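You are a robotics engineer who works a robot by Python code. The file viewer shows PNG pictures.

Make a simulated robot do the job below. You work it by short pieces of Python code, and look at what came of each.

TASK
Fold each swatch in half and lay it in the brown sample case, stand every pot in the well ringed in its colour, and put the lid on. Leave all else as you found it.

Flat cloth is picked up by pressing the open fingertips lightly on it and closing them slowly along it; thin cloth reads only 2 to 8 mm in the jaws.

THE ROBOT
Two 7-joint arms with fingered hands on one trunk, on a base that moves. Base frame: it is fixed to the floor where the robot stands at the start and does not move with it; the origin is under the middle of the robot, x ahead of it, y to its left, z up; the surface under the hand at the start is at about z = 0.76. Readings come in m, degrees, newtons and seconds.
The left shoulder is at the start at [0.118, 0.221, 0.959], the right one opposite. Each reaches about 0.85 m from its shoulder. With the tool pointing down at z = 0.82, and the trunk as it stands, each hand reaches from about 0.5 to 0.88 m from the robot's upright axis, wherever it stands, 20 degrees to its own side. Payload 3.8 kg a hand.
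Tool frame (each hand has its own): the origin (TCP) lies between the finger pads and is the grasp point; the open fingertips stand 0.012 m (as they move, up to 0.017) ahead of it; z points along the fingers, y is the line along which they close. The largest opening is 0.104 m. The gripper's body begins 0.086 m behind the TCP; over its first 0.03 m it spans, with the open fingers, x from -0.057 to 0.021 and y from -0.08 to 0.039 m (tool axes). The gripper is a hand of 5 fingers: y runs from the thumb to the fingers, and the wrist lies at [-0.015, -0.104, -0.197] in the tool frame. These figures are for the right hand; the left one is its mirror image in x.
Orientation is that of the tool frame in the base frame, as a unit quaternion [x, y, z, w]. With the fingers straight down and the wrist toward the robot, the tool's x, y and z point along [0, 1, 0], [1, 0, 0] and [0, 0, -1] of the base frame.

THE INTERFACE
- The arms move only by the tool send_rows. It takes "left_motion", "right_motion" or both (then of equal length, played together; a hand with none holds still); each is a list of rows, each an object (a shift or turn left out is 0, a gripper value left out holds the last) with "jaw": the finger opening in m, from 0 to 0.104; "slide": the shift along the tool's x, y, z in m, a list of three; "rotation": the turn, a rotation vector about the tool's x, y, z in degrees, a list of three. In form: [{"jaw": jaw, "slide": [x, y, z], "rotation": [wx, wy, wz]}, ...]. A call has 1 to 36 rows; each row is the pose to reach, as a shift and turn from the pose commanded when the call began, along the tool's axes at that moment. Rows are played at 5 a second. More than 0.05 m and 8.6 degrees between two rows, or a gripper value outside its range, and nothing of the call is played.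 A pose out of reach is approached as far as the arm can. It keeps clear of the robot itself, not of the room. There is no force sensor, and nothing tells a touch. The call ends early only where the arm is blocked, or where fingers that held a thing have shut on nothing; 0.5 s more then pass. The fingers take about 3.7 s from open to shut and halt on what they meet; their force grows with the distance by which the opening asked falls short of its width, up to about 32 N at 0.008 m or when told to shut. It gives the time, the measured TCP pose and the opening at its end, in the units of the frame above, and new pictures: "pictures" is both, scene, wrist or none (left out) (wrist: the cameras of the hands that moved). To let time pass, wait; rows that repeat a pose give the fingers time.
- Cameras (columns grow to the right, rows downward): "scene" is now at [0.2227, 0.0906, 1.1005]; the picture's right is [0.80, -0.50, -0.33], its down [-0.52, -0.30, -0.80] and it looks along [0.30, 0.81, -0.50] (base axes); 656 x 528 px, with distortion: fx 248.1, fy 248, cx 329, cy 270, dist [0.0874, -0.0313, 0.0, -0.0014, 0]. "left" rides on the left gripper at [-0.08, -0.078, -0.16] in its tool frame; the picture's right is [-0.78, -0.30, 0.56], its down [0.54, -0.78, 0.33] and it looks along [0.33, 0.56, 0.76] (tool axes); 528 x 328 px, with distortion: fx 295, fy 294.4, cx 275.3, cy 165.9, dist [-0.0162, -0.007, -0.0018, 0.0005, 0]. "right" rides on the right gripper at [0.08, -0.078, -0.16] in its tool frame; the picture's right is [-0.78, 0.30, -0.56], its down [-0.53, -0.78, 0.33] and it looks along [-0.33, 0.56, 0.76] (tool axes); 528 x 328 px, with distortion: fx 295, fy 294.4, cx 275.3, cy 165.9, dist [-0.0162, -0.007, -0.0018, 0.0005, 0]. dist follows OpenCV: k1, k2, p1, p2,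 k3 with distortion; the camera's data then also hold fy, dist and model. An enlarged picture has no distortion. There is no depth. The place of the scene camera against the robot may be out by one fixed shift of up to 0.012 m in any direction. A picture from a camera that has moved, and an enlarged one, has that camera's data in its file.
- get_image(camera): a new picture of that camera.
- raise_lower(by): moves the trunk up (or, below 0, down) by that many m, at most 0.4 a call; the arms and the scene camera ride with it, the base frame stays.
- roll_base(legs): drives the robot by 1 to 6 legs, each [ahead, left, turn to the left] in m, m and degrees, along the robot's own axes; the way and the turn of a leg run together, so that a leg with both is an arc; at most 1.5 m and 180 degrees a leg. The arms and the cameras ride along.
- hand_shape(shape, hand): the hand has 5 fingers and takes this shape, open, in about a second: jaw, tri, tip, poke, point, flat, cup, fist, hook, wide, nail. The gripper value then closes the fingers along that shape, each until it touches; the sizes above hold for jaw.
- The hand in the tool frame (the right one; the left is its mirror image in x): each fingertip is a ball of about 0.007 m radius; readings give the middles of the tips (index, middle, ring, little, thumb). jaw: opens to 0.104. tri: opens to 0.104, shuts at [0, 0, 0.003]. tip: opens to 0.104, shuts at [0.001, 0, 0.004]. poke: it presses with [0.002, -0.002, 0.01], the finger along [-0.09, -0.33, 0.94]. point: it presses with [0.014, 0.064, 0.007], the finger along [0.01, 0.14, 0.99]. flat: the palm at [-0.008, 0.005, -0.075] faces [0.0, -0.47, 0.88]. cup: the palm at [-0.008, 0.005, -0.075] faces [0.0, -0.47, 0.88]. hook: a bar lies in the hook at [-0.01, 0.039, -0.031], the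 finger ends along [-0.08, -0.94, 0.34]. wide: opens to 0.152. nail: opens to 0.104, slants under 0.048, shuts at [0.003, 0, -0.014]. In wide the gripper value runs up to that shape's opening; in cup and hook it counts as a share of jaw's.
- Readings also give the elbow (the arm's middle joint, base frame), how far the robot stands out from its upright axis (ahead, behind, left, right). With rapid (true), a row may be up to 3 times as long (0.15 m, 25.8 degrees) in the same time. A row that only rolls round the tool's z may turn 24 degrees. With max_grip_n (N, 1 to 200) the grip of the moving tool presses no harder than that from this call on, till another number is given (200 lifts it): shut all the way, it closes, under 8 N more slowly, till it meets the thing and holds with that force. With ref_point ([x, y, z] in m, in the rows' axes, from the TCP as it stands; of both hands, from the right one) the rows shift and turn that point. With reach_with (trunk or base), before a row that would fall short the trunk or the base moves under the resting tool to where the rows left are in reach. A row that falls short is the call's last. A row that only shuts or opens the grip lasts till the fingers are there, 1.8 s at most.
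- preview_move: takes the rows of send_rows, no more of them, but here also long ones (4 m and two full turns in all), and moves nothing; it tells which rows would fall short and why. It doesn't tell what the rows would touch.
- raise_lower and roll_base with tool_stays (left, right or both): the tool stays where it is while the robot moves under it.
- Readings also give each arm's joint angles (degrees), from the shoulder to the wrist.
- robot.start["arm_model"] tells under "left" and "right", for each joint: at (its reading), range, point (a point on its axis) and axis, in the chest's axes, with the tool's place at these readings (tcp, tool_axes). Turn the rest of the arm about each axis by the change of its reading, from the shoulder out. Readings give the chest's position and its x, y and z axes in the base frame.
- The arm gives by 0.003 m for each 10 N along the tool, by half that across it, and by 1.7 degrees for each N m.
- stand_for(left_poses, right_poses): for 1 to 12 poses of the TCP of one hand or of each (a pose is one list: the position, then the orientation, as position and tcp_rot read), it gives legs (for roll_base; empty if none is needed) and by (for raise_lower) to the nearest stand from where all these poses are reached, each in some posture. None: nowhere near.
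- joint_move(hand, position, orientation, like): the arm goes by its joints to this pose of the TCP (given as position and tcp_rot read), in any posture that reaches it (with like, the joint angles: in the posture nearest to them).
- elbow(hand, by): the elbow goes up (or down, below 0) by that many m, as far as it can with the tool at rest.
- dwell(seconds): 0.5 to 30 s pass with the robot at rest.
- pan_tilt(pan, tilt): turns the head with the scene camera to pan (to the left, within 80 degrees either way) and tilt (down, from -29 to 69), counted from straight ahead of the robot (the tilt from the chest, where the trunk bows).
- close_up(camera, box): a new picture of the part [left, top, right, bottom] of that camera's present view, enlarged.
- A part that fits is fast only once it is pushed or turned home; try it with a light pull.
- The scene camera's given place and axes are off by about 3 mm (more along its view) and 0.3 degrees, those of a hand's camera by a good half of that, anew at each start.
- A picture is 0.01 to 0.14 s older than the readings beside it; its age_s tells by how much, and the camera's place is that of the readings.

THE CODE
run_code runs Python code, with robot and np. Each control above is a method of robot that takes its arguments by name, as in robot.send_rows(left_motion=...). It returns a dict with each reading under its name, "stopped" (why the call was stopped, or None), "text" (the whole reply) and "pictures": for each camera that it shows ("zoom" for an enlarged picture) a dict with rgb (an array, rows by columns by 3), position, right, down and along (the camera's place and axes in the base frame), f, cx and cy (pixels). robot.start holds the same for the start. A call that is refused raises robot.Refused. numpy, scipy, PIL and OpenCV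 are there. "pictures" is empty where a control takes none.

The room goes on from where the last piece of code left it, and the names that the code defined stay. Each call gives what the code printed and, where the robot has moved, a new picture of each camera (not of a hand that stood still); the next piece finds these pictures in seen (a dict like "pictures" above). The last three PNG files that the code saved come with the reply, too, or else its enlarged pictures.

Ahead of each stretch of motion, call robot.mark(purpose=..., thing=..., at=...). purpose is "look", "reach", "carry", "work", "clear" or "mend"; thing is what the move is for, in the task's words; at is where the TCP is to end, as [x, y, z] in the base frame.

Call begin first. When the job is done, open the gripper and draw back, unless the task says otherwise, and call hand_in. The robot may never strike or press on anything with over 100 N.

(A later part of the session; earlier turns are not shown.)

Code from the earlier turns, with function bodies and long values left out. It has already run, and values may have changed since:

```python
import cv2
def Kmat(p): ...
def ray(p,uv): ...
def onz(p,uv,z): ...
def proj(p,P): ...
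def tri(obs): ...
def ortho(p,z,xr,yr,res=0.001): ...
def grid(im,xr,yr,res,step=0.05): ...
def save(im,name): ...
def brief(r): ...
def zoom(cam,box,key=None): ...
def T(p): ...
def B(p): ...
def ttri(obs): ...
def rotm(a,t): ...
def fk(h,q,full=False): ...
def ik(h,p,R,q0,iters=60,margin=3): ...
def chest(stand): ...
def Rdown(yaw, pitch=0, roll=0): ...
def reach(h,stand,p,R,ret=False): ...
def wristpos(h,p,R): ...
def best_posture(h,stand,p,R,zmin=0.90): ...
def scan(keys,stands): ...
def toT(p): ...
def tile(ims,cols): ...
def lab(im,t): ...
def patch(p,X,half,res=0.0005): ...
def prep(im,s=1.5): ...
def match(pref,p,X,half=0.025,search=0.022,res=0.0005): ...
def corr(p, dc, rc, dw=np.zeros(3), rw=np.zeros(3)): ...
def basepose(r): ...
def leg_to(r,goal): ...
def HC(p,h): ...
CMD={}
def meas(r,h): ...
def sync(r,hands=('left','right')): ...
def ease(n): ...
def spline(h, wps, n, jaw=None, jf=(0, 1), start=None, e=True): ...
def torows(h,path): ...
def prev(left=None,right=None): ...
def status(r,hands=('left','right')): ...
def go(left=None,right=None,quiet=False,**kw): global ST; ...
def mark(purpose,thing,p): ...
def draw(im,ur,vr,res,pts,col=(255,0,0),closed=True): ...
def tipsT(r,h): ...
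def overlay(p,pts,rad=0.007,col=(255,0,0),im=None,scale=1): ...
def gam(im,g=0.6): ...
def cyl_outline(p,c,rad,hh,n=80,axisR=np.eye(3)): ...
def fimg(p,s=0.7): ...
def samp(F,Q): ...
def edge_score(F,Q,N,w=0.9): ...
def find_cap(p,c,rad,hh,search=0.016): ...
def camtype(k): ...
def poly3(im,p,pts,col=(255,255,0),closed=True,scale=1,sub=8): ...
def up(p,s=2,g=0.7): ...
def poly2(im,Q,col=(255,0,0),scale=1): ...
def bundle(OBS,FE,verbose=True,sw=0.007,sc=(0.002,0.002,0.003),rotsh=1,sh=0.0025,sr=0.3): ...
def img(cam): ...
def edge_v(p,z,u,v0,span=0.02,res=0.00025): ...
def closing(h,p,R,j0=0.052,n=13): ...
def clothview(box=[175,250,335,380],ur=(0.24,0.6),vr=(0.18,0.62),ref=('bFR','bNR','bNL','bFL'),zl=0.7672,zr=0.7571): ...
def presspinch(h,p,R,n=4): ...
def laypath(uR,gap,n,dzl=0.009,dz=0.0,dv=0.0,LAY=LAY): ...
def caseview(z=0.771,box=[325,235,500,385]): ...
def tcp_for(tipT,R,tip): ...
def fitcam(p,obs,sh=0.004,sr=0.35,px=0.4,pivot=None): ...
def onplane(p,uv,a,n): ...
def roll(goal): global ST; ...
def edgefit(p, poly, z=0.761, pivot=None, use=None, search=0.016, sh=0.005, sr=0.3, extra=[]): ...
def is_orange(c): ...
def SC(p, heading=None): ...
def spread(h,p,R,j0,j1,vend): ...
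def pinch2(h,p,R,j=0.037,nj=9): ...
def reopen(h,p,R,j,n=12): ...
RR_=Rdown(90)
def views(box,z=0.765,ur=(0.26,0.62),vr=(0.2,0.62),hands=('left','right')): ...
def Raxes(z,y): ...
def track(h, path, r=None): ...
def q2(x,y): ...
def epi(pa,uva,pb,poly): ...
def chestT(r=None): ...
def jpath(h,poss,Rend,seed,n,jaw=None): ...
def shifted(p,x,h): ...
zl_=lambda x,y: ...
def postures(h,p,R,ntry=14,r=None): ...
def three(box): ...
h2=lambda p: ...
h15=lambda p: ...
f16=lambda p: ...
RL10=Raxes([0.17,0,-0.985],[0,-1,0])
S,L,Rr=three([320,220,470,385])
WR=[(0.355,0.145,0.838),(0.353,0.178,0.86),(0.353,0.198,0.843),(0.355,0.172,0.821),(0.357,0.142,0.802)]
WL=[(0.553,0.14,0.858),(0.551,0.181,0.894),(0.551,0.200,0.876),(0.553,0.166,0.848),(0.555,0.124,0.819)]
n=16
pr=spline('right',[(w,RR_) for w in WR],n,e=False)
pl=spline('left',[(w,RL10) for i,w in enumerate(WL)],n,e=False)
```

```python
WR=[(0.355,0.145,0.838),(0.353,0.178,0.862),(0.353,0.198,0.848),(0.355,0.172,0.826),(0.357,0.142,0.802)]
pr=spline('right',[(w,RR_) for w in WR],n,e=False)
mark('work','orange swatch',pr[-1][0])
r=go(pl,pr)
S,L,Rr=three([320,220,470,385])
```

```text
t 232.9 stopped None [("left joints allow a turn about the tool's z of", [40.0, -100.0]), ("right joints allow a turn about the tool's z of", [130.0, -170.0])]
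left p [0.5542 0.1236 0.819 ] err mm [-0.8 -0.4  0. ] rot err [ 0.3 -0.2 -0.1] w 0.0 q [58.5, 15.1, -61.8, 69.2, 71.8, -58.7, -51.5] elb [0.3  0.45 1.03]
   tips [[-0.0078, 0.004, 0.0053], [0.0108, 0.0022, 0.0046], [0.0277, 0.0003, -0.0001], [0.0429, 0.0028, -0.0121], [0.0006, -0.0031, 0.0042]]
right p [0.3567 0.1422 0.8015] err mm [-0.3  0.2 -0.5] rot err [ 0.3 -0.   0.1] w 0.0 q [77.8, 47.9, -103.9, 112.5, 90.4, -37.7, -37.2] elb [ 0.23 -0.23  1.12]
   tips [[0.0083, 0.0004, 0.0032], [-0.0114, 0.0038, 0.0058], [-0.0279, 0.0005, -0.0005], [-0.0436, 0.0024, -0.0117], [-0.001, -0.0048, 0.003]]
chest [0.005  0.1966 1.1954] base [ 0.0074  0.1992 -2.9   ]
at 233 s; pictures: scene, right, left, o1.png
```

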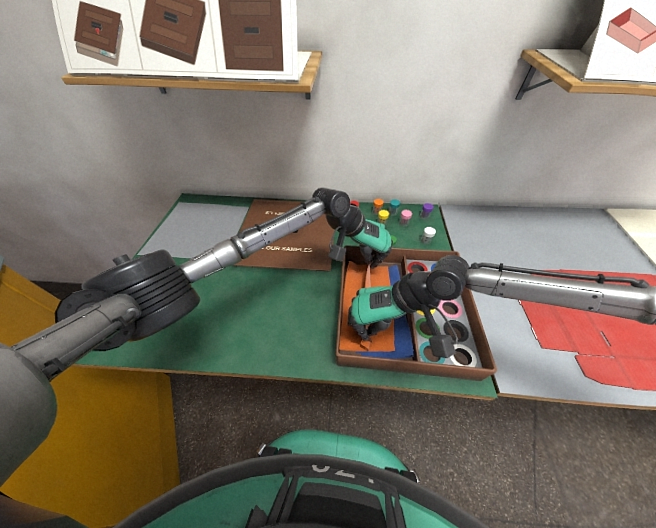

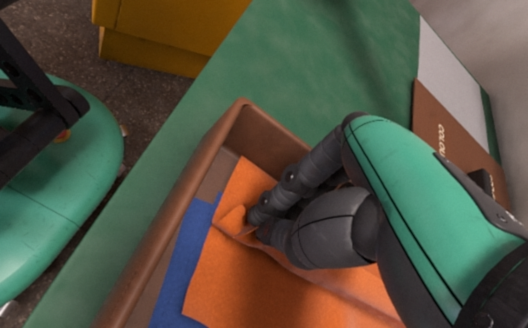

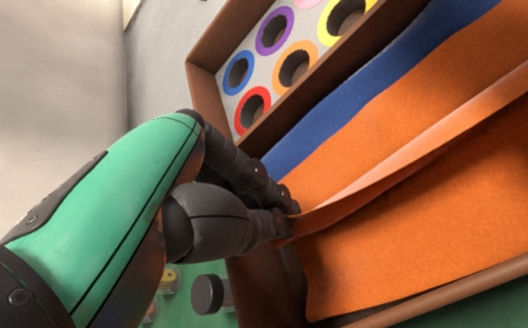

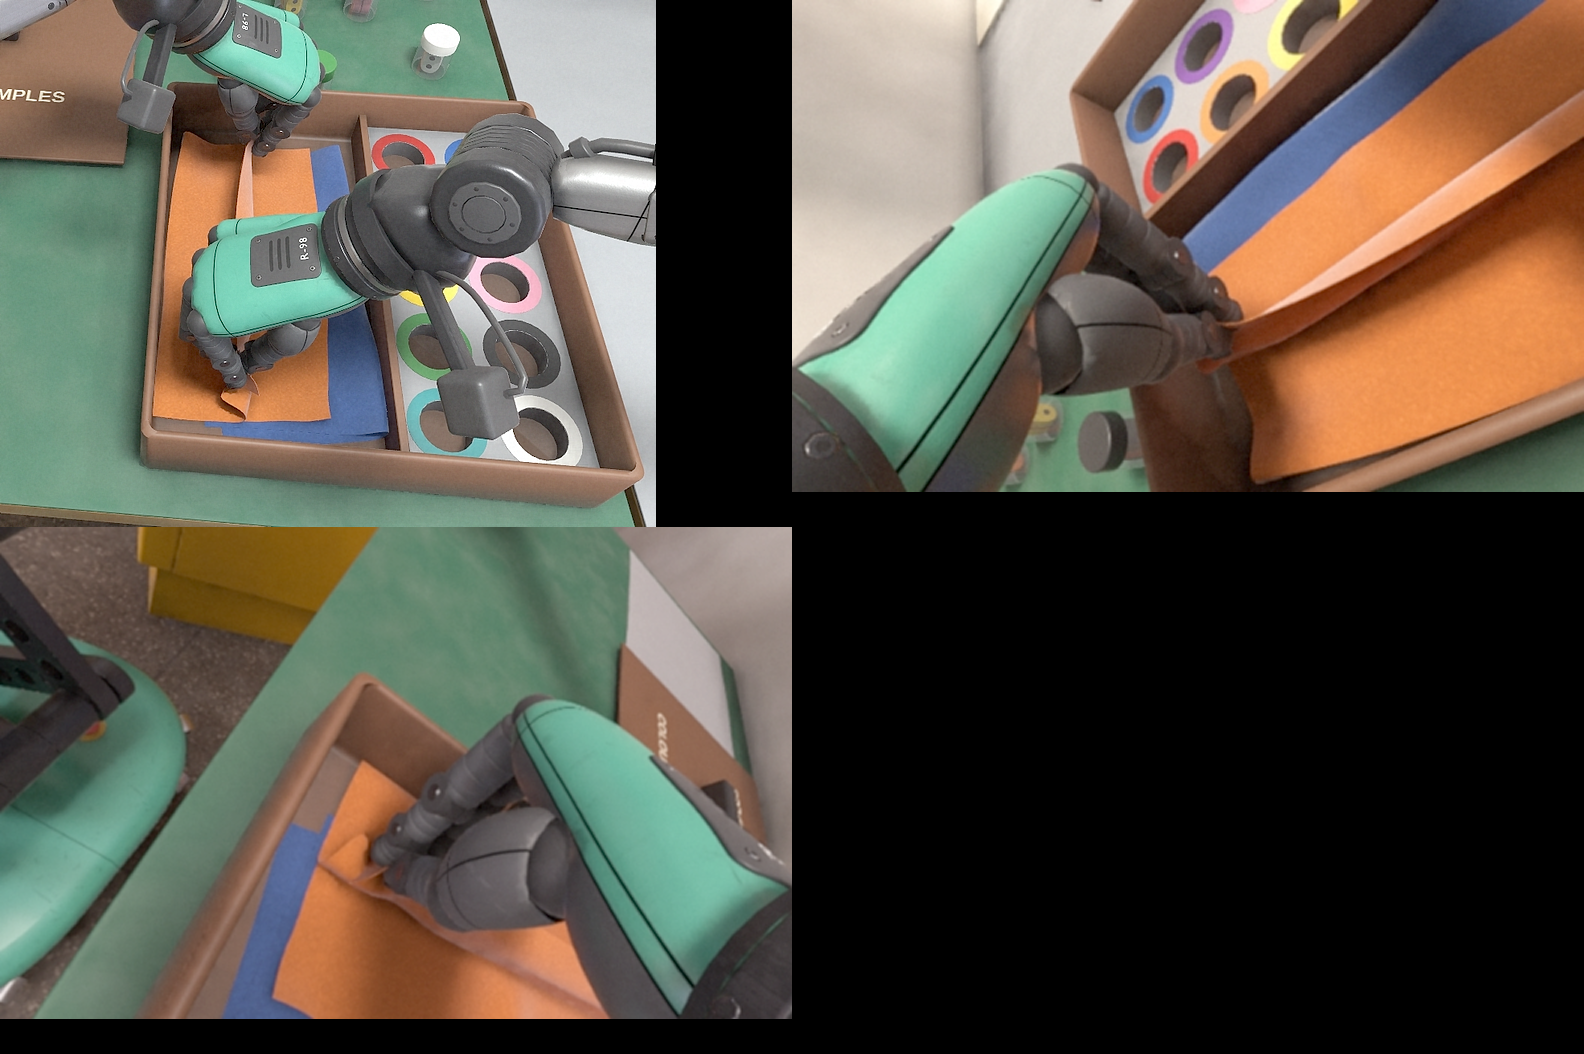

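```python
n=4
pr=spline('right',[([0.356,0.106,0.797],RR_)],n);pl=spline('left',[([0.550,0.094,0.812],RL10)],n)
mark('work','orange swatch',pr[-1][0])
r=go(pl,pr)
S,L,Rr=three([320,220,470,385])
```

```text
t 234.3 stopped None [("left joints allow a turn about the tool's z of", [40.0, -100.0]), ("right joints allow a turn about the tool's z of", [170.0, -160.0])]
left p [0.5497 0.0937 0.8126] err mm [-0.3 -0.3  0.6] rot err [ 0.1 -0.3  0. ] w 0.0 q [58.8, 10.5, -63.0, 65.7, 69.8, -57.2, -50.1] elb [0.3  0.43 1.03]
   tips [[-0.0078, 0.004, 0.0053], [0.0108, 0.0022, 0.0046], [0.0277, 0.0003, -0.0001], [0.0429, 0.0028, -0.0121], [0.0006, -0.0031, 0.0042]]
right p [0.3552 0.1064 0.7969] err mm [-0.8  0.4 -0.1] rot err [ 0.3 -0.   0.1] w 0.0 q [77.6, 53.6, -104.4, 113.1, 95.0, -37.8, -45.0] elb [ 0.21 -0.25  1.12]
   tips [[0.0083, 0.0004, 0.0032], [-0.0114, 0.0038, 0.0058], [-0.0279, 0.0005, -0.0005], [-0.0436, 0.0024, -0.0117], [-0.001, -0.0048, 0.003]]
chest [0.0049 0.1971 1.1954] base [ 0.0074  0.1992 -2.9   ]
at 234 s; pictures: scene, right, left, o1.png
```

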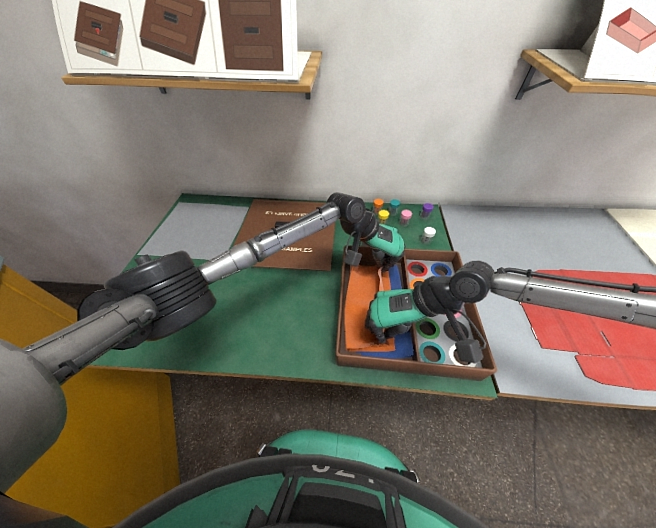

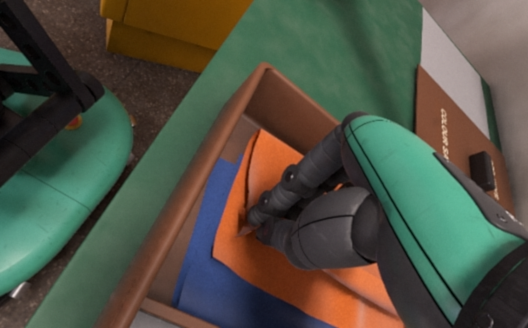

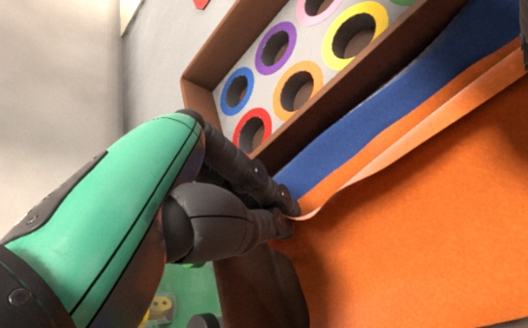

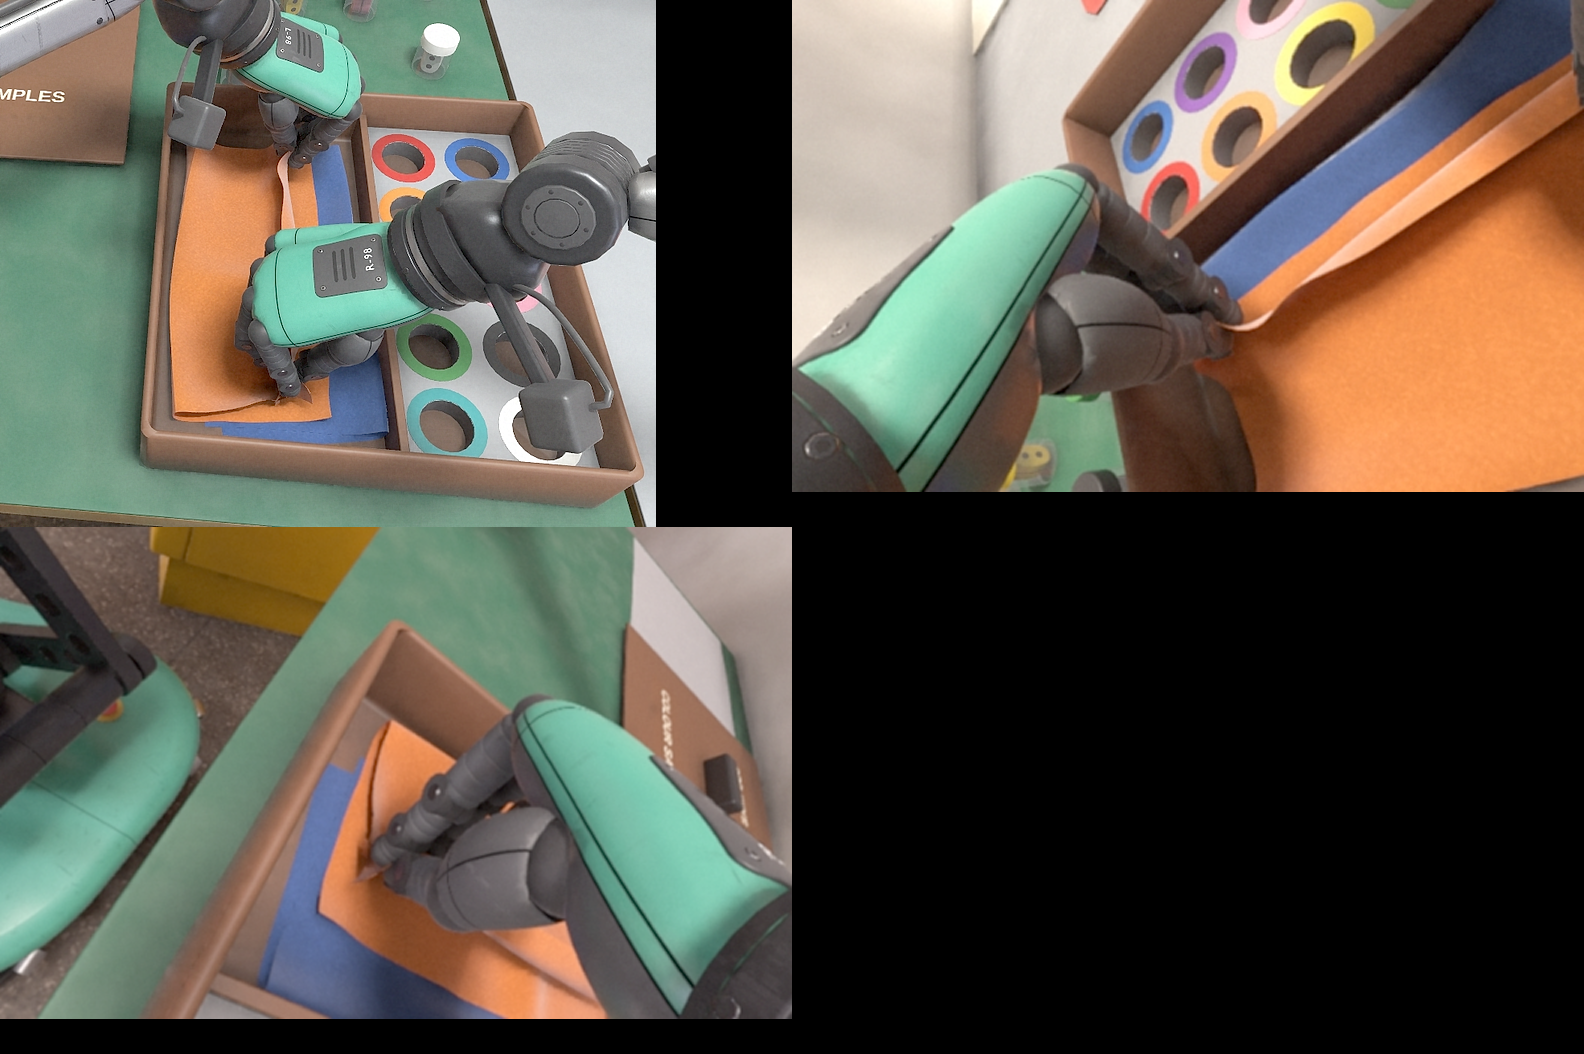

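```python
print('fold',onz(S,[(175,416),(170,300),(178,210),(189,150)],0.773).round(3))
print('hem',onz(S,[(331,418),(317,215),(310,165)],0.774).round(3))
zr=zoom('right',[195,170,300,280]);zs=zoom('scene',[360,325,405,365])
save(gam(cv2.resize(zr['rgb'],None,fx=1.6,fy=1.6,interpolation=cv2.INTER_CUBIC),0.6),'a1.png');save(gam(zs['rgb'],0.6),'a2.png')
```

```text
fold [[0.334 0.178 0.773]
 [0.423 0.186 0.773]
 [0.506 0.183 0.773]
 [0.57  0.176 0.773]]
hem [[0.341 0.073 0.774]
 [0.509 0.071 0.774]
 [0.56  0.073 0.774]]
at 234 s; pictures: a1.png, a2.png
```

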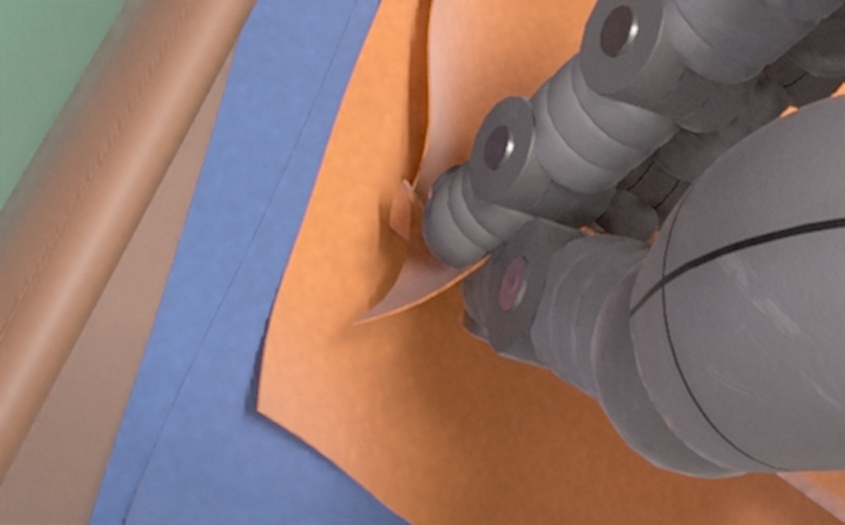

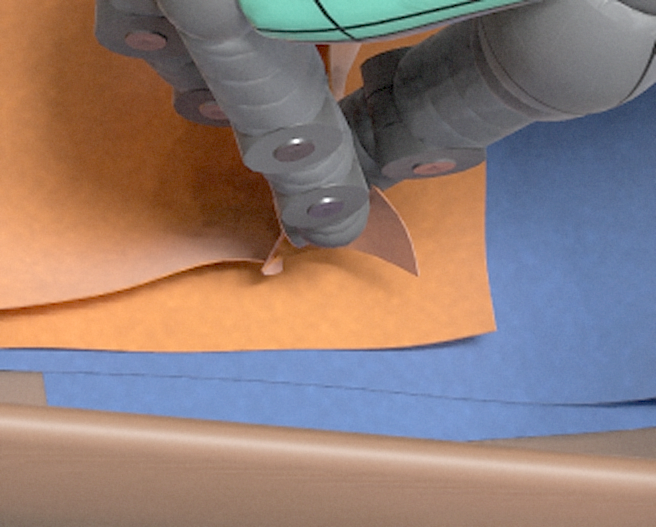

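```python
pr=[[CMD['right'][0],RR_,0.022]];pl=[[CMD['left'][0],RL10,0.022]]
pr+=spline('right',[([0.356,0.090,0.803],RR_),([0.36,0.07,0.85],RR_),([0.39,0.0,0.95],Rdown(65,10))],10,start=pr[-1],jaw=0.04,jf=(0.3,1))
pl+=spline('left',[([0.548,0.078,0.819],RL10),([0.545,0.085,0.87],RL10),([0.52,0.24,0.97],Rdown(-65,10))],10,start=pl[-1],jaw=0.04,jf=(0.3,1))
prev(pl,pr)
mark('clear','orange swatch',pr[-1][0])
r=go(pl,pr)
p=caseview(0.774,[325,235,500,385])
```

```text
every row is in reach
left fingertips at the last pose, as now bent (base frame): [[0.458, 0.329, 0.966], [0.472, 0.342, 0.966], [0.484, 0.354, 0.971], [0.497, 0.363, 0.983], [0.461, 0.34, 0.966]]
right fingertips at the last pose, as now bent (base frame): [[0.374, 0.079, 0.946], [0.394, 0.079, 0.944], [0.409, 0.07, 0.949], [0.424, 0.066, 0.961], [0.383, 0.072, 0.946]]
t 237.9 stopped None [("left joints allow a turn about the tool's z of", [160.0, -170.0]), ("right joints allow a turn about the tool's z of", [50.0, -170.0])]
left p [0.5195 0.2397 0.9707] err mm [-0.5 -0.3  0.7] rot err [ 0.2 -0.2 -0.1] w 0.0407 q [53.9, 43.3, -46.1, 105.3, 76.9, -62.9, -17.2] elb [0.25 0.59 1.06]
   tips [[-0.0056, 0.0272, 0.0039], [0.0116, 0.0273, 0.0036], [0.0265, 0.0272, 0.0002], [0.042, 0.0296, -0.0131], [-0.0001, -0.0286, 0.0025]]
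right p [ 0.39   -0.0006  0.9497] err mm [-0.  -0.6 -0.3] rot err [ 0.1  0.2 -0.1] w 0.0384 q [84.9, 83.8, -91.3, 125.7, 111.0, -40.7, -40.3] elb [ 0.08 -0.32  1.18]
   tips [[0.0056, 0.027, 0.0042], [-0.0111, 0.0278, 0.0045], [-0.0271, 0.0274, 0.0016], [-0.0432, 0.0292, -0.012], [-0.0002, -0.0268, 0.0029]]
chest [0.0045 0.1971 1.1964] base [ 0.0074  0.1992 -2.9   ]
at 238 s; pictures: scene, right, left, o1.png
```

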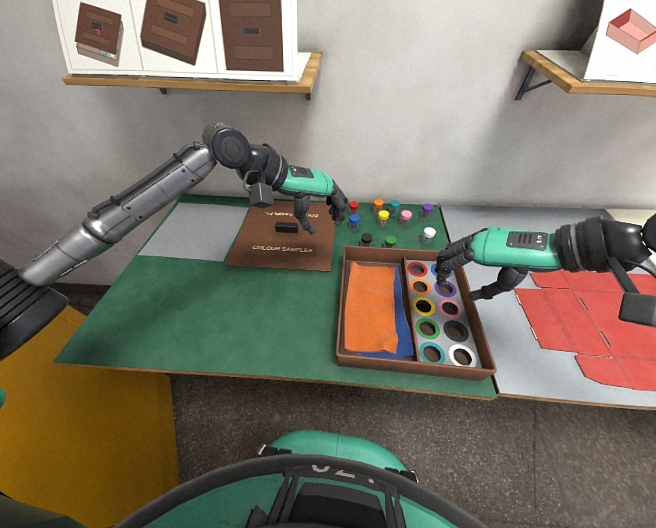

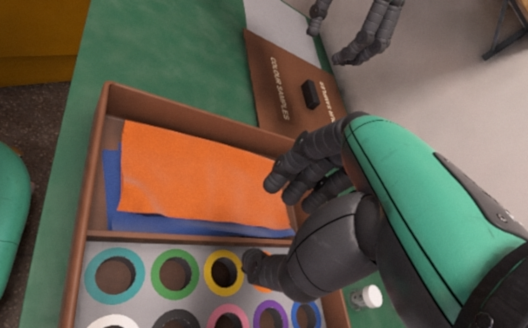

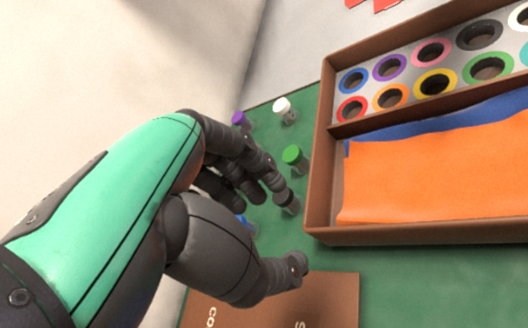

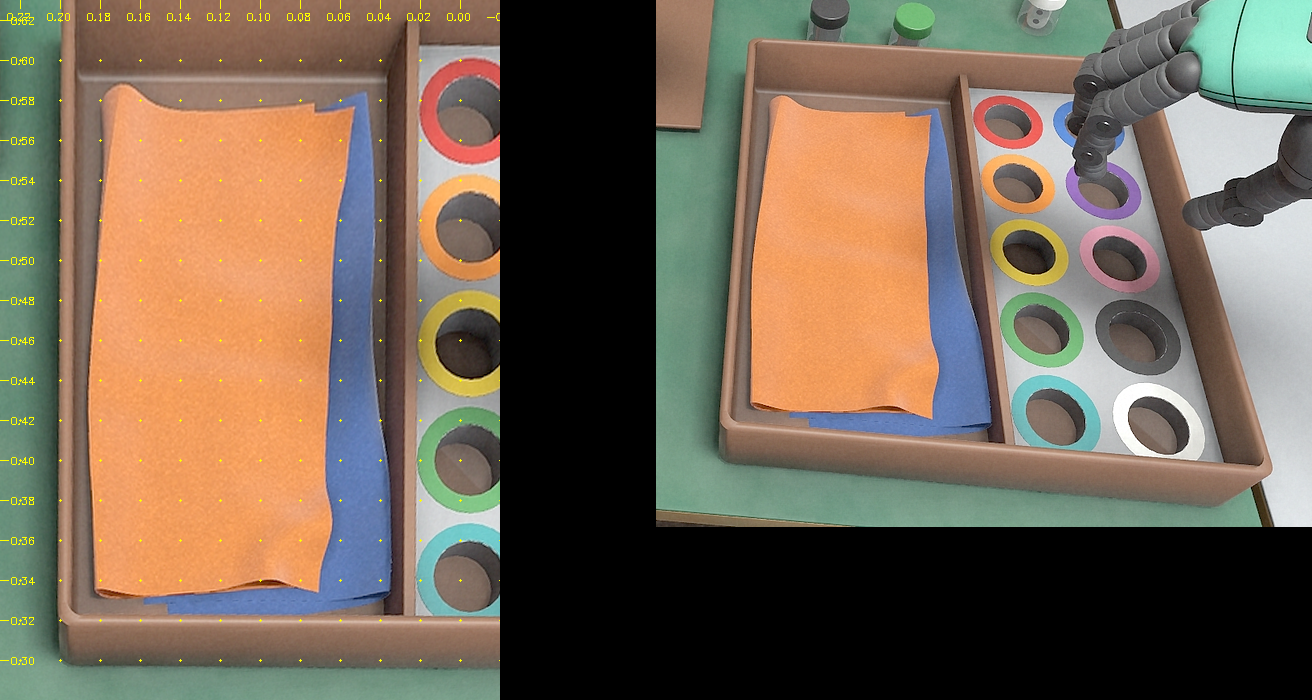

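```python
zs=zoom('scene',[125,185,345,290]);S=SC(zs)
ur=(0.52,0.88);vr=(0.2,0.84);res=0.0007
save(tile([grid(gam(ortho(S,0.761,ur,vr,res),0.8),ur,vr,res),gam(zs['rgb'],0.8)],1),'o1.png')
RS=Rdown(20,-1);pS=np.array([0.652,0.612,0.776])
pl=spline('left',[([0.60,0.50,0.89],Rdown(-10,5)),([0.648,0.608,0.815],RS),(pS,RS)],18,jaw=0.104,jf=(0,0.7))
prev(pl,None);track('left',pl)
pl2=spline('left',[([0.50,0.612,0.776],RS),([0.385,0.605,0.776],RS),([0.367,0.55,0.776],RS),([0.367,0.33,0.776],RS)],24,start=pl[-1])
track('left',pl+pl2)
```

```text
every row is in reach
left fingertips at the last pose, as now bent (base frame): [[0.544, 0.737, 0.773], [0.536, 0.752, 0.773], [0.527, 0.766, 0.777], [0.521, 0.779, 0.79], [0.494, 0.714, 0.775]]
   left 3 [ 48.  53. -42. 107.  73. -58.  -8.] elb [0.21 0.63 1.07] wr [0.47 0.43 1.13] 0.0
   left 7 [ 42.  61. -40. 103.  62. -52.   9.] elb [0.18 0.66 1.08] wr [0.47 0.5  1.1 ] 0.0
   left 11 [ 42.  59. -39.  88.  49. -53.  26.] elb [0.19 0.65 1.07] wr [0.5  0.56 1.06] 0.0
   left 15 [ 47.  48. -41.  66.  39. -55.  36.] elb [0.22 0.61 1.05] wr [0.55 0.59 1.01] 0.0
   left 17 [ 47.  44. -42.  59.  38. -49.  34.] elb [0.23 0.6  1.04] wr [0.55 0.59 0.98] 0.0
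   left 3 [ 48.  53. -42. 107.  73. -58.  -8.] elb [0.21 0.63 1.07] wr [0.47 0.43 1.13] 0.0
   left 7 [ 42.  61. -40. 103.  62. -52.   9.] elb [0.18 0.66 1.08] wr [0.47 0.5  1.1 ] 0.0
   left 11 [ 42.  59. -39.  88.  49. -53.  26.] elb [0.19 0.65 1.07] wr [0.5  0.56 1.06] 0.0
   left 15 [ 47.  48. -41.  66.  39. -55.  36.] elb [0.22 0.61 1.05] wr [0.55 0.59 1.01] 0.0
   left 19 [ 41.  50. -41.  68.  38. -51.  39.] elb [0.2  0.62 1.04] wr [0.52 0.59 0.98] 0.0
   left 23 [ 26.  65. -38.  91.  37. -50.  53.] elb [0.14 0.67 1.07] wr [0.44 0.59 0.98] 0.0
   left 27 [  4.  90. -38. 113.  26. -40.  84.] elb [0.09 0.71 1.17] wr [0.33 0.59 0.98] 0.0003
   left 31 [  0.  93. -42. 129.  12. -51. 101.] elb [0.09 0.71 1.19] wr [0.27 0.52 0.98] 0.0001
   left 35 [  5.  69. -43. 133.   7. -73.  89.] elb [0.09 0.68 1.07] wr [0.27 0.42 0.98] 0.0
   left 39 [ 12.  51. -50. 131.  -1. -87.  84.] elb [0.11 0.62 0.99] wr [0.27 0.34 0.98] 0.0
   left 41 [ 14.  45. -53. 129.  -3. -91.  83.] elb [0.11 0.6  0.97] wr [0.27 0.31 0.98] 0.0
at 238 s; pictures: scene, o1.png
```

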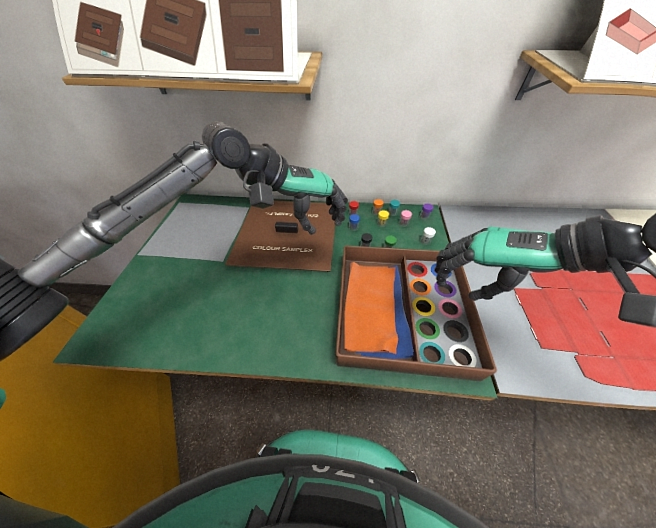

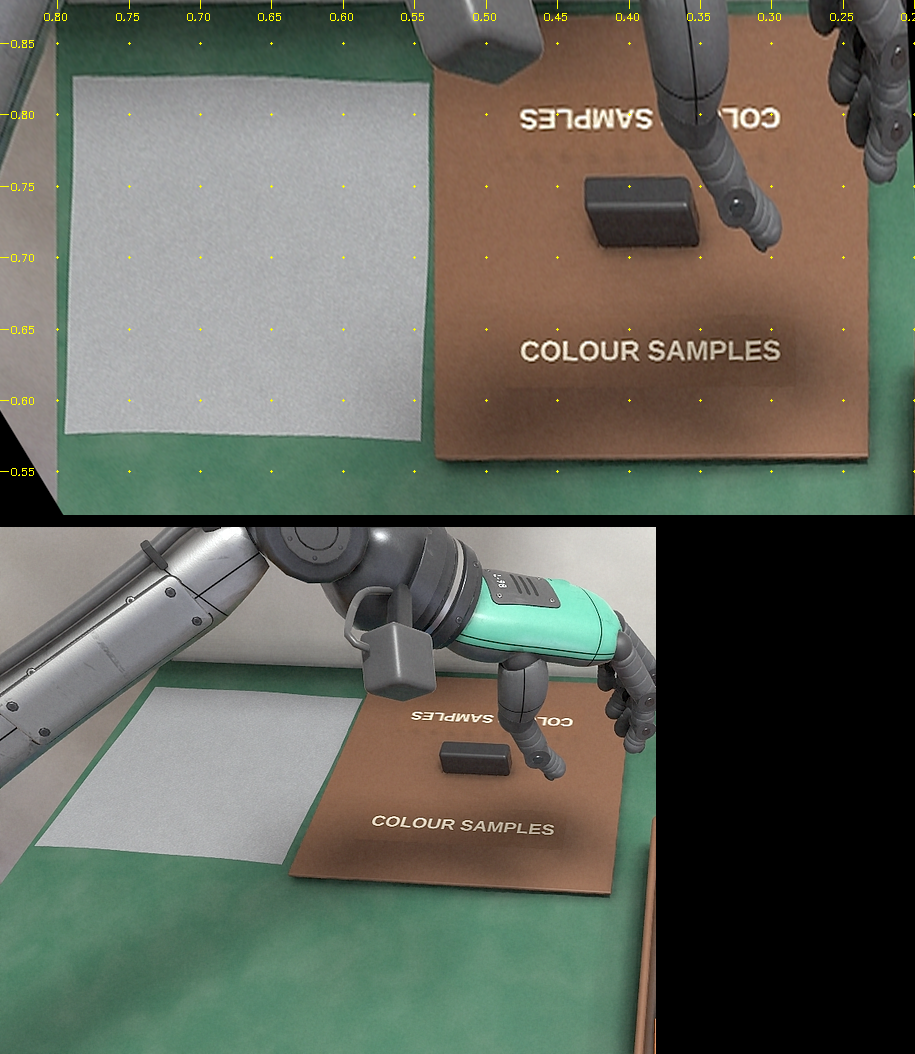

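```python
pS=np.array([0.652,0.612,0.777])
pl=spline('left',[([0.60,0.50,0.89],Rdown(-10,5)),([0.648,0.608,0.812],RS),(pS,RS)],18,jaw=0.104,jf=(0,0.7))
mark('reach','grey swatch',pS)
r=go(pl,None)
print(tipsT(r,'left').round(4))
zl=zoom('left',[150,110,380,328]);zs=zoom('scene',[130,185,270,290])
save(gam(cv2.resize(zl['rgb'],None,fx=1.6,fy=1.6,interpolation=cv2.INTER_CUBIC),0.8),'a0.png');save(gam(zs['rgb'],0.8),'a2.png')
```

```text
t 242.1 stopped None [("left joints allow a turn about the tool's z of", [50.0, -60.0])]
left p [0.6519 0.6116 0.7776] err mm [-0.1 -0.4  0.6] rot err [ 0.1 -0.1  0.2] w 0.104 q [46.7, 44.3, -40.7, 59.4, 37.3, -50.3, 33.9] elb [0.23 0.6  1.04]
   tips [[-0.0054, 0.0586, 0.0029], [0.0115, 0.0592, 0.0044], [0.0275, 0.0605, -0.0006], [0.0428, 0.0565, -0.0181], [-0.0002, -0.0589, 0.0021]]
chest [0.0045 0.1972 1.1953] base [ 0.0074  0.1992 -2.9   ]
[[0.7087 0.6268 0.7739]
 [0.7034 0.6428 0.7724]
 [0.6991 0.6583 0.7774]
 [0.6904 0.6714 0.7949]
 [0.5966 0.5911 0.7763]]
at 242 s; pictures: scene, left, a0.png, a2.png
```

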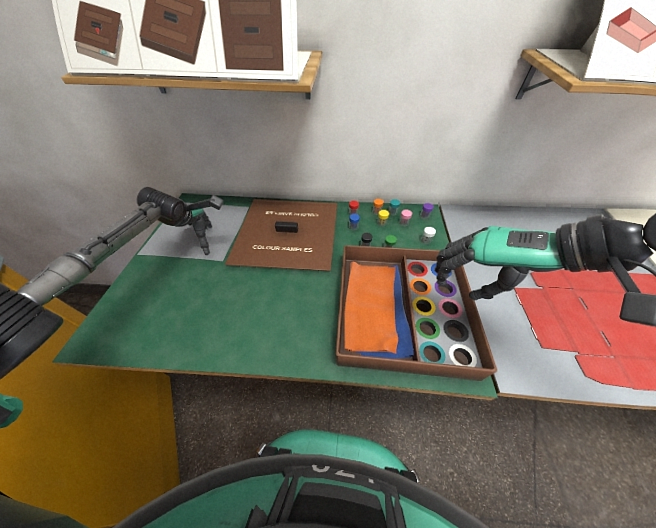

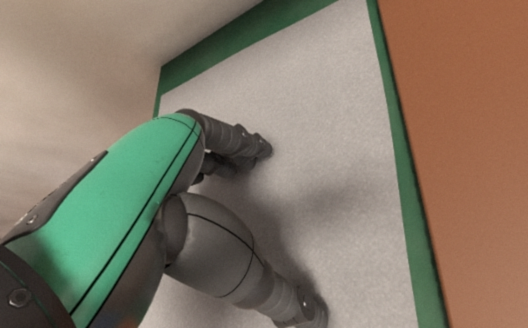

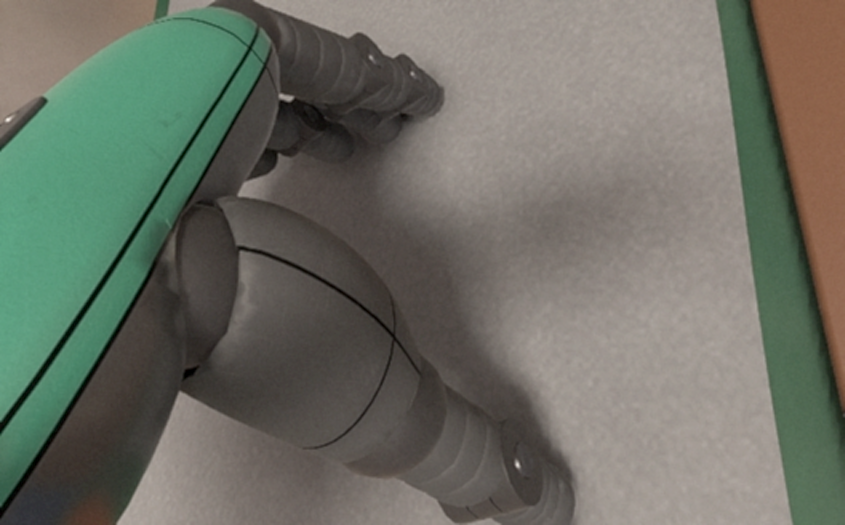

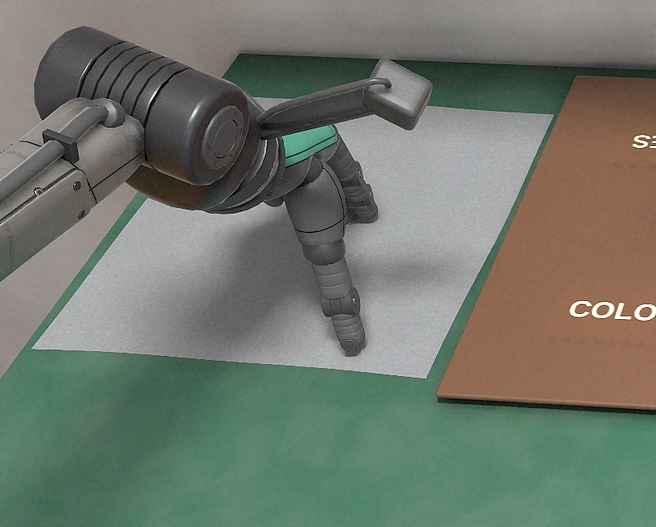

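```python
RS=Rdown(20,0.8);pS=np.array([0.652,0.612,0.7735])
mark('work','grey swatch',pS)
r=go(spline('left',[(pS,RS)],2),None)
print(tipsT(r,'left').round(4))
```

```text
t 242.8 stopped None [("left joints allow a turn about the tool's z of", [50.0, -60.0])]
left p [0.6521 0.6117 0.7752] err mm [ 0.1 -0.3  1.7] rot err [0.2 0.1 0. ] w 0.104 q [45.3, 44.8, -40.7, 60.8, 35.3, -48.7, 36.0] elb [0.22 0.6  1.04]
   tips [[-0.0054, 0.0586, 0.0029], [0.0115, 0.0592, 0.0044], [0.0275, 0.0605, -0.0006], [0.0428, 0.0565, -0.0181], [-0.0002, -0.0589, 0.0021]]
chest [0.0043 0.1971 1.1954] base [ 0.0074  0.1992 -2.9   ]
[[0.709  0.6267 0.7731]
 [0.7038 0.6428 0.7717]
 [0.6995 0.6582 0.7767]
 [0.6903 0.6711 0.7942]
 [0.5968 0.5913 0.7723]]
at 243 s; pictures: scene
```

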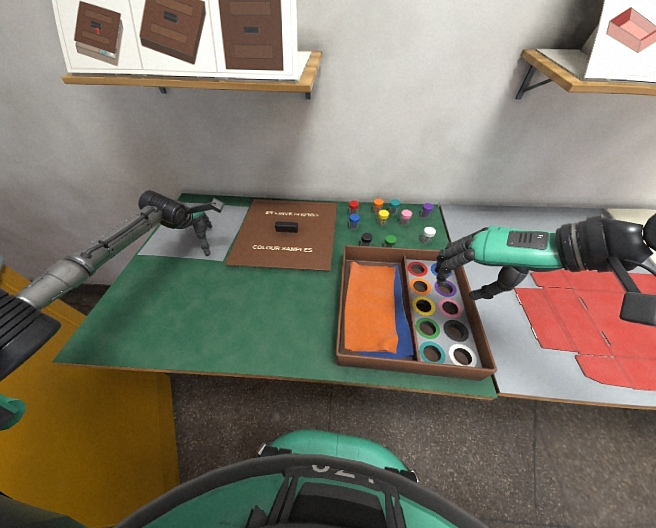

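```python
pl=spline('left',[([0.63,0.613,0.7726],RS),([0.368,0.616,0.7730],RS)],16)
mark('work','grey swatch',pl[-1][0])
r=go(pl,None)
print(tipsT(r,'left').round(4))
zs=zoom('scene',[40,215,300,390]);S=SC(zs);ur=(0.24,0.66);vr=(0.3,0.84);res=0.0007
save(tile([grid(gam(ortho(S,0.761,ur,vr,res),0.8),ur,vr,res),gam(zs['rgb'],0.8)],2),'o1.png')
```

```text
t 246.4 stopped None [("left joints allow a turn about the tool's z of", [340.0, -120.0])]
left p [0.3679 0.6165 0.7742] err mm [-0.1  0.5  1.2] rot err [ 0.  -0.3 -0.1] w 0.1035 q [0.9, 102.1, -48.4, 122.6, 3.9, -37.2, 112.9] elb [0.09 0.7  1.23]
   tips [[-0.0054, 0.0586, 0.0029], [0.0115, 0.0592, 0.0044], [0.0275, 0.0605, -0.0006], [0.0428, 0.0565, -0.0181], [-0.0002, -0.0589, 0.0021]]
chest [0.0044 0.1972 1.1955] base [ 0.0074  0.1992 -2.9   ]
[[0.4249 0.6315 0.7724]
 [0.4197 0.6476 0.7709]
 [0.4154 0.663  0.7759]
 [0.4061 0.6759 0.7933]
 [0.3127 0.5963 0.771 ]]
at 246 s; pictures: scene, left, o1.png
```

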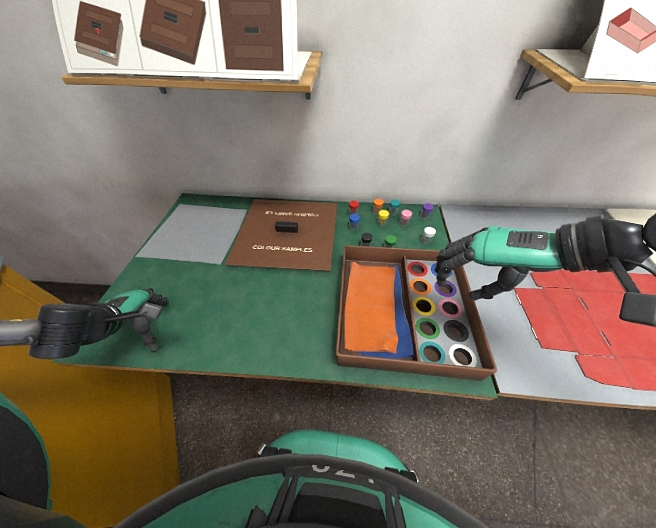

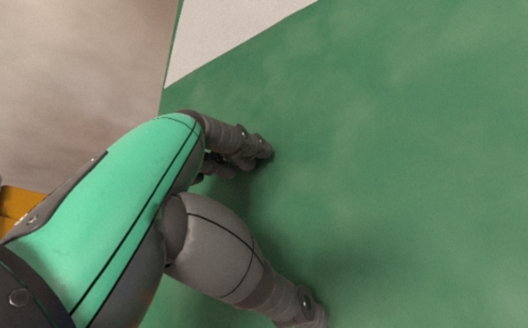

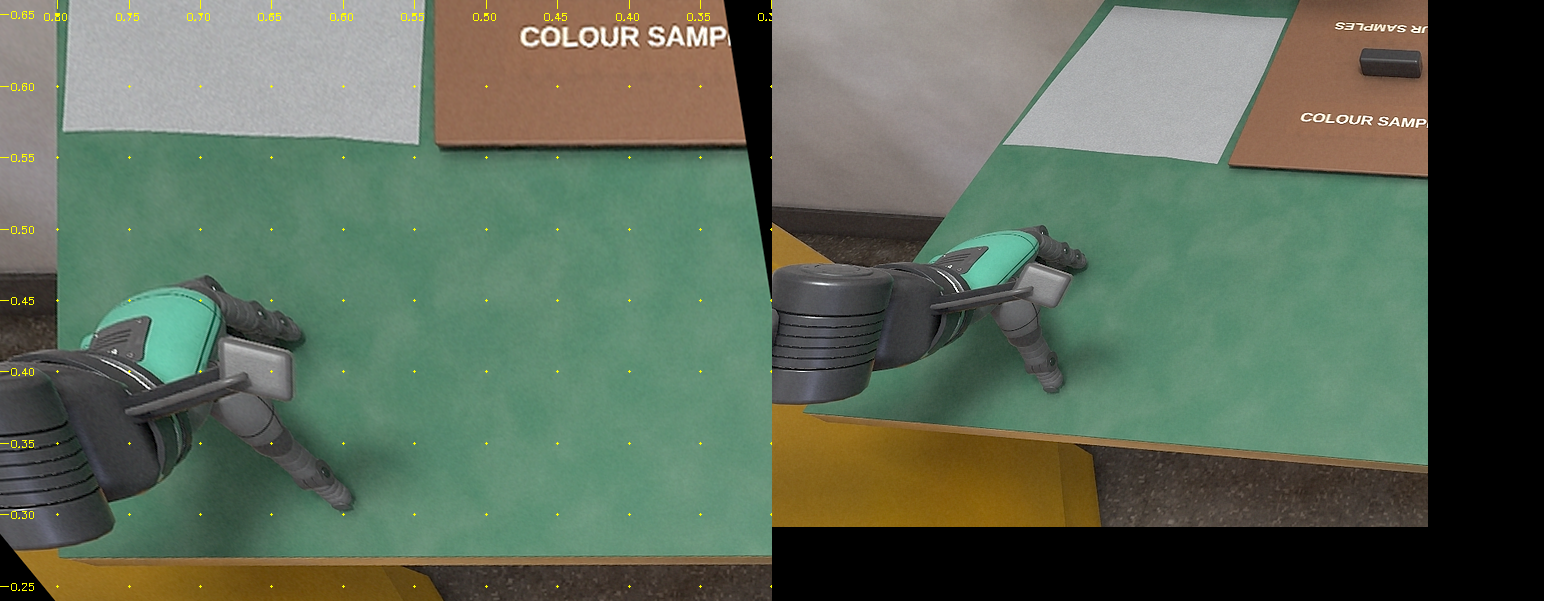

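```python
pl=spline('left',[([0.40,0.615,0.797],RS),([0.60,0.613,0.80],RS),([0.645,0.612,0.787],RS),([0.647,0.612,0.7705],RS)],12)
mark('mend','grey swatch',pl[-1][0])
pl+=[pl[-1]]
pl+=spline('left',[([0.597,0.613,0.7700],RS)],6,start=pl[-1])
r=go(pl,None)
print(tipsT(r,'left').round(4))
zs=zoom('scene',[90,190,280,320]);S=SC(zs);ur=(0.44,0.86);vr=(0.4,0.84);res=0.0007
save(tile([grid(gam(ortho(S,0.761,ur,vr,res),0.8),ur,vr,res),gam(zs['rgb'],0.8)],2),'o1.png')
```

```text
t 250.6 stopped None [("left joints allow a turn about the tool's z of", [80.0, -90.0])]
left p [0.599  0.6124 0.7733] err mm [ 2.  -0.6  3.3] rot err [ 0.1 -0.2  0. ] w 0.104 q [31.8, 52.8, -34.1, 77.5, 33.1, -50.7, 42.8] elb [0.17 0.63 1.03]
   tips [[-0.0054, 0.0586, 0.0029], [0.0108, 0.0616, 0.0027], [0.0275, 0.0605, -0.0006], [0.0428, 0.0565, -0.0181], [-0.0004, -0.0615, 0.0013]]
chest [0.0041 0.1971 1.1959] base [ 0.0073  0.1992 -2.9   ]
[[0.6559 0.6274 0.7714]
 [0.6532 0.6437 0.7717]
 [0.6464 0.6589 0.775 ]
 [0.6371 0.6718 0.7924]
 [0.5413 0.591  0.7709]]
at 251 s; pictures: scene, left, o1.png
```

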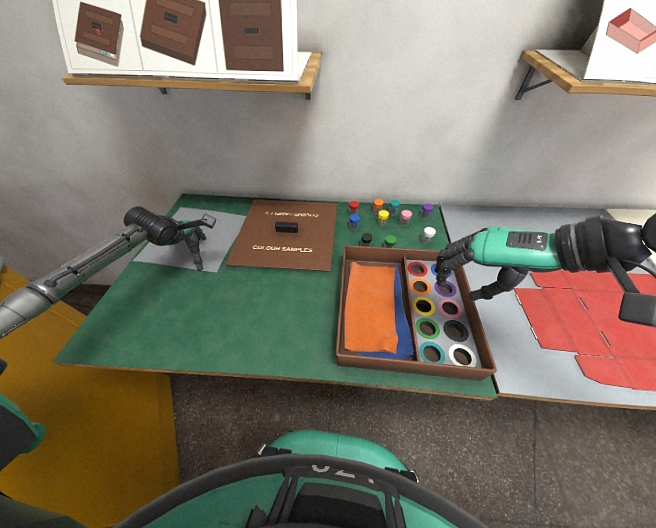

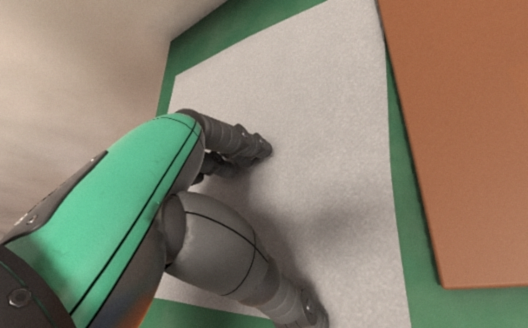

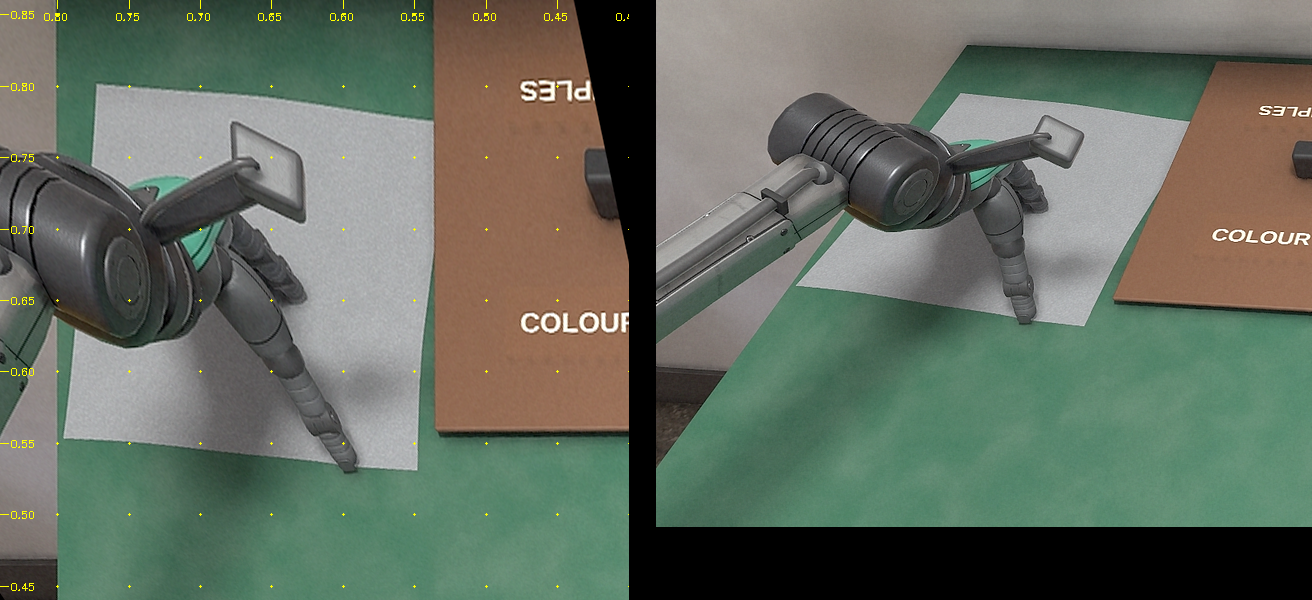

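```python
RS=Rdown(22,0.3)
pl=spline('left',[([0.602,0.62,0.785],RS),([0.632,0.665,0.786],RS),([0.637,0.672,0.770],RS)],6)
pl+=[pl[-1]]
pl+=spline('left',[([0.58,0.672,0.7695],RS),([0.355,0.672,0.7695],RS)],16,start=pl[-1])
prev(pl,None)
mark('work','grey swatch',pl[-1][0])
r=go(pl,None)
print(tipsT(r,'left').round(4))
zs=zoom('scene',[40,205,290,380]);S=SC(zs);ur=(0.24,0.76);vr=(0.4,0.84);res=0.0007
save(tile([grid(gam(ortho(S,0.761,ur,vr,res),0.8),ur,vr,res),gam(zs['rgb'],0.8)],2),'o1.png')
```

```text
every row is in reach
left fingertips at the last pose, as now bent (base frame): [[0.268, 0.756, 0.768], [0.26, 0.772, 0.768], [0.25, 0.785, 0.771], [0.239, 0.796, 0.79], [0.164, 0.695, 0.769]]
t 255.7 stopped None [("left joints allow a turn about the tool's z of", [30.0, -140.0])]
left p [0.3557 0.6717 0.7721] err mm [ 0.7 -0.3  2.6] rot err [ 0.1 -0.4 -0.3] w 0.099 q [1.0, 106.5, -53.3, 116.8, -2.9, -28.7, 122.9] elb [0.09 0.7  1.25]
   tips [[-0.0054, 0.0586, 0.0029], [0.0108, 0.0603, 0.0036], [0.0275, 0.0605, -0.0006], [0.0428, 0.0565, -0.0181], [0.0001, -0.0602, 0.0008]]
chest [0.0042 0.1973 1.1962] base [ 0.0074  0.1992 -2.9   ]
[[0.4122 0.6884 0.7699]
 [0.4077 0.7041 0.7692]
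 [0.4017 0.7197 0.7734]
 [0.3921 0.7324 0.7908]
 [0.2997 0.6496 0.7706]]
at 256 s; pictures: scene, left, o1.png
```

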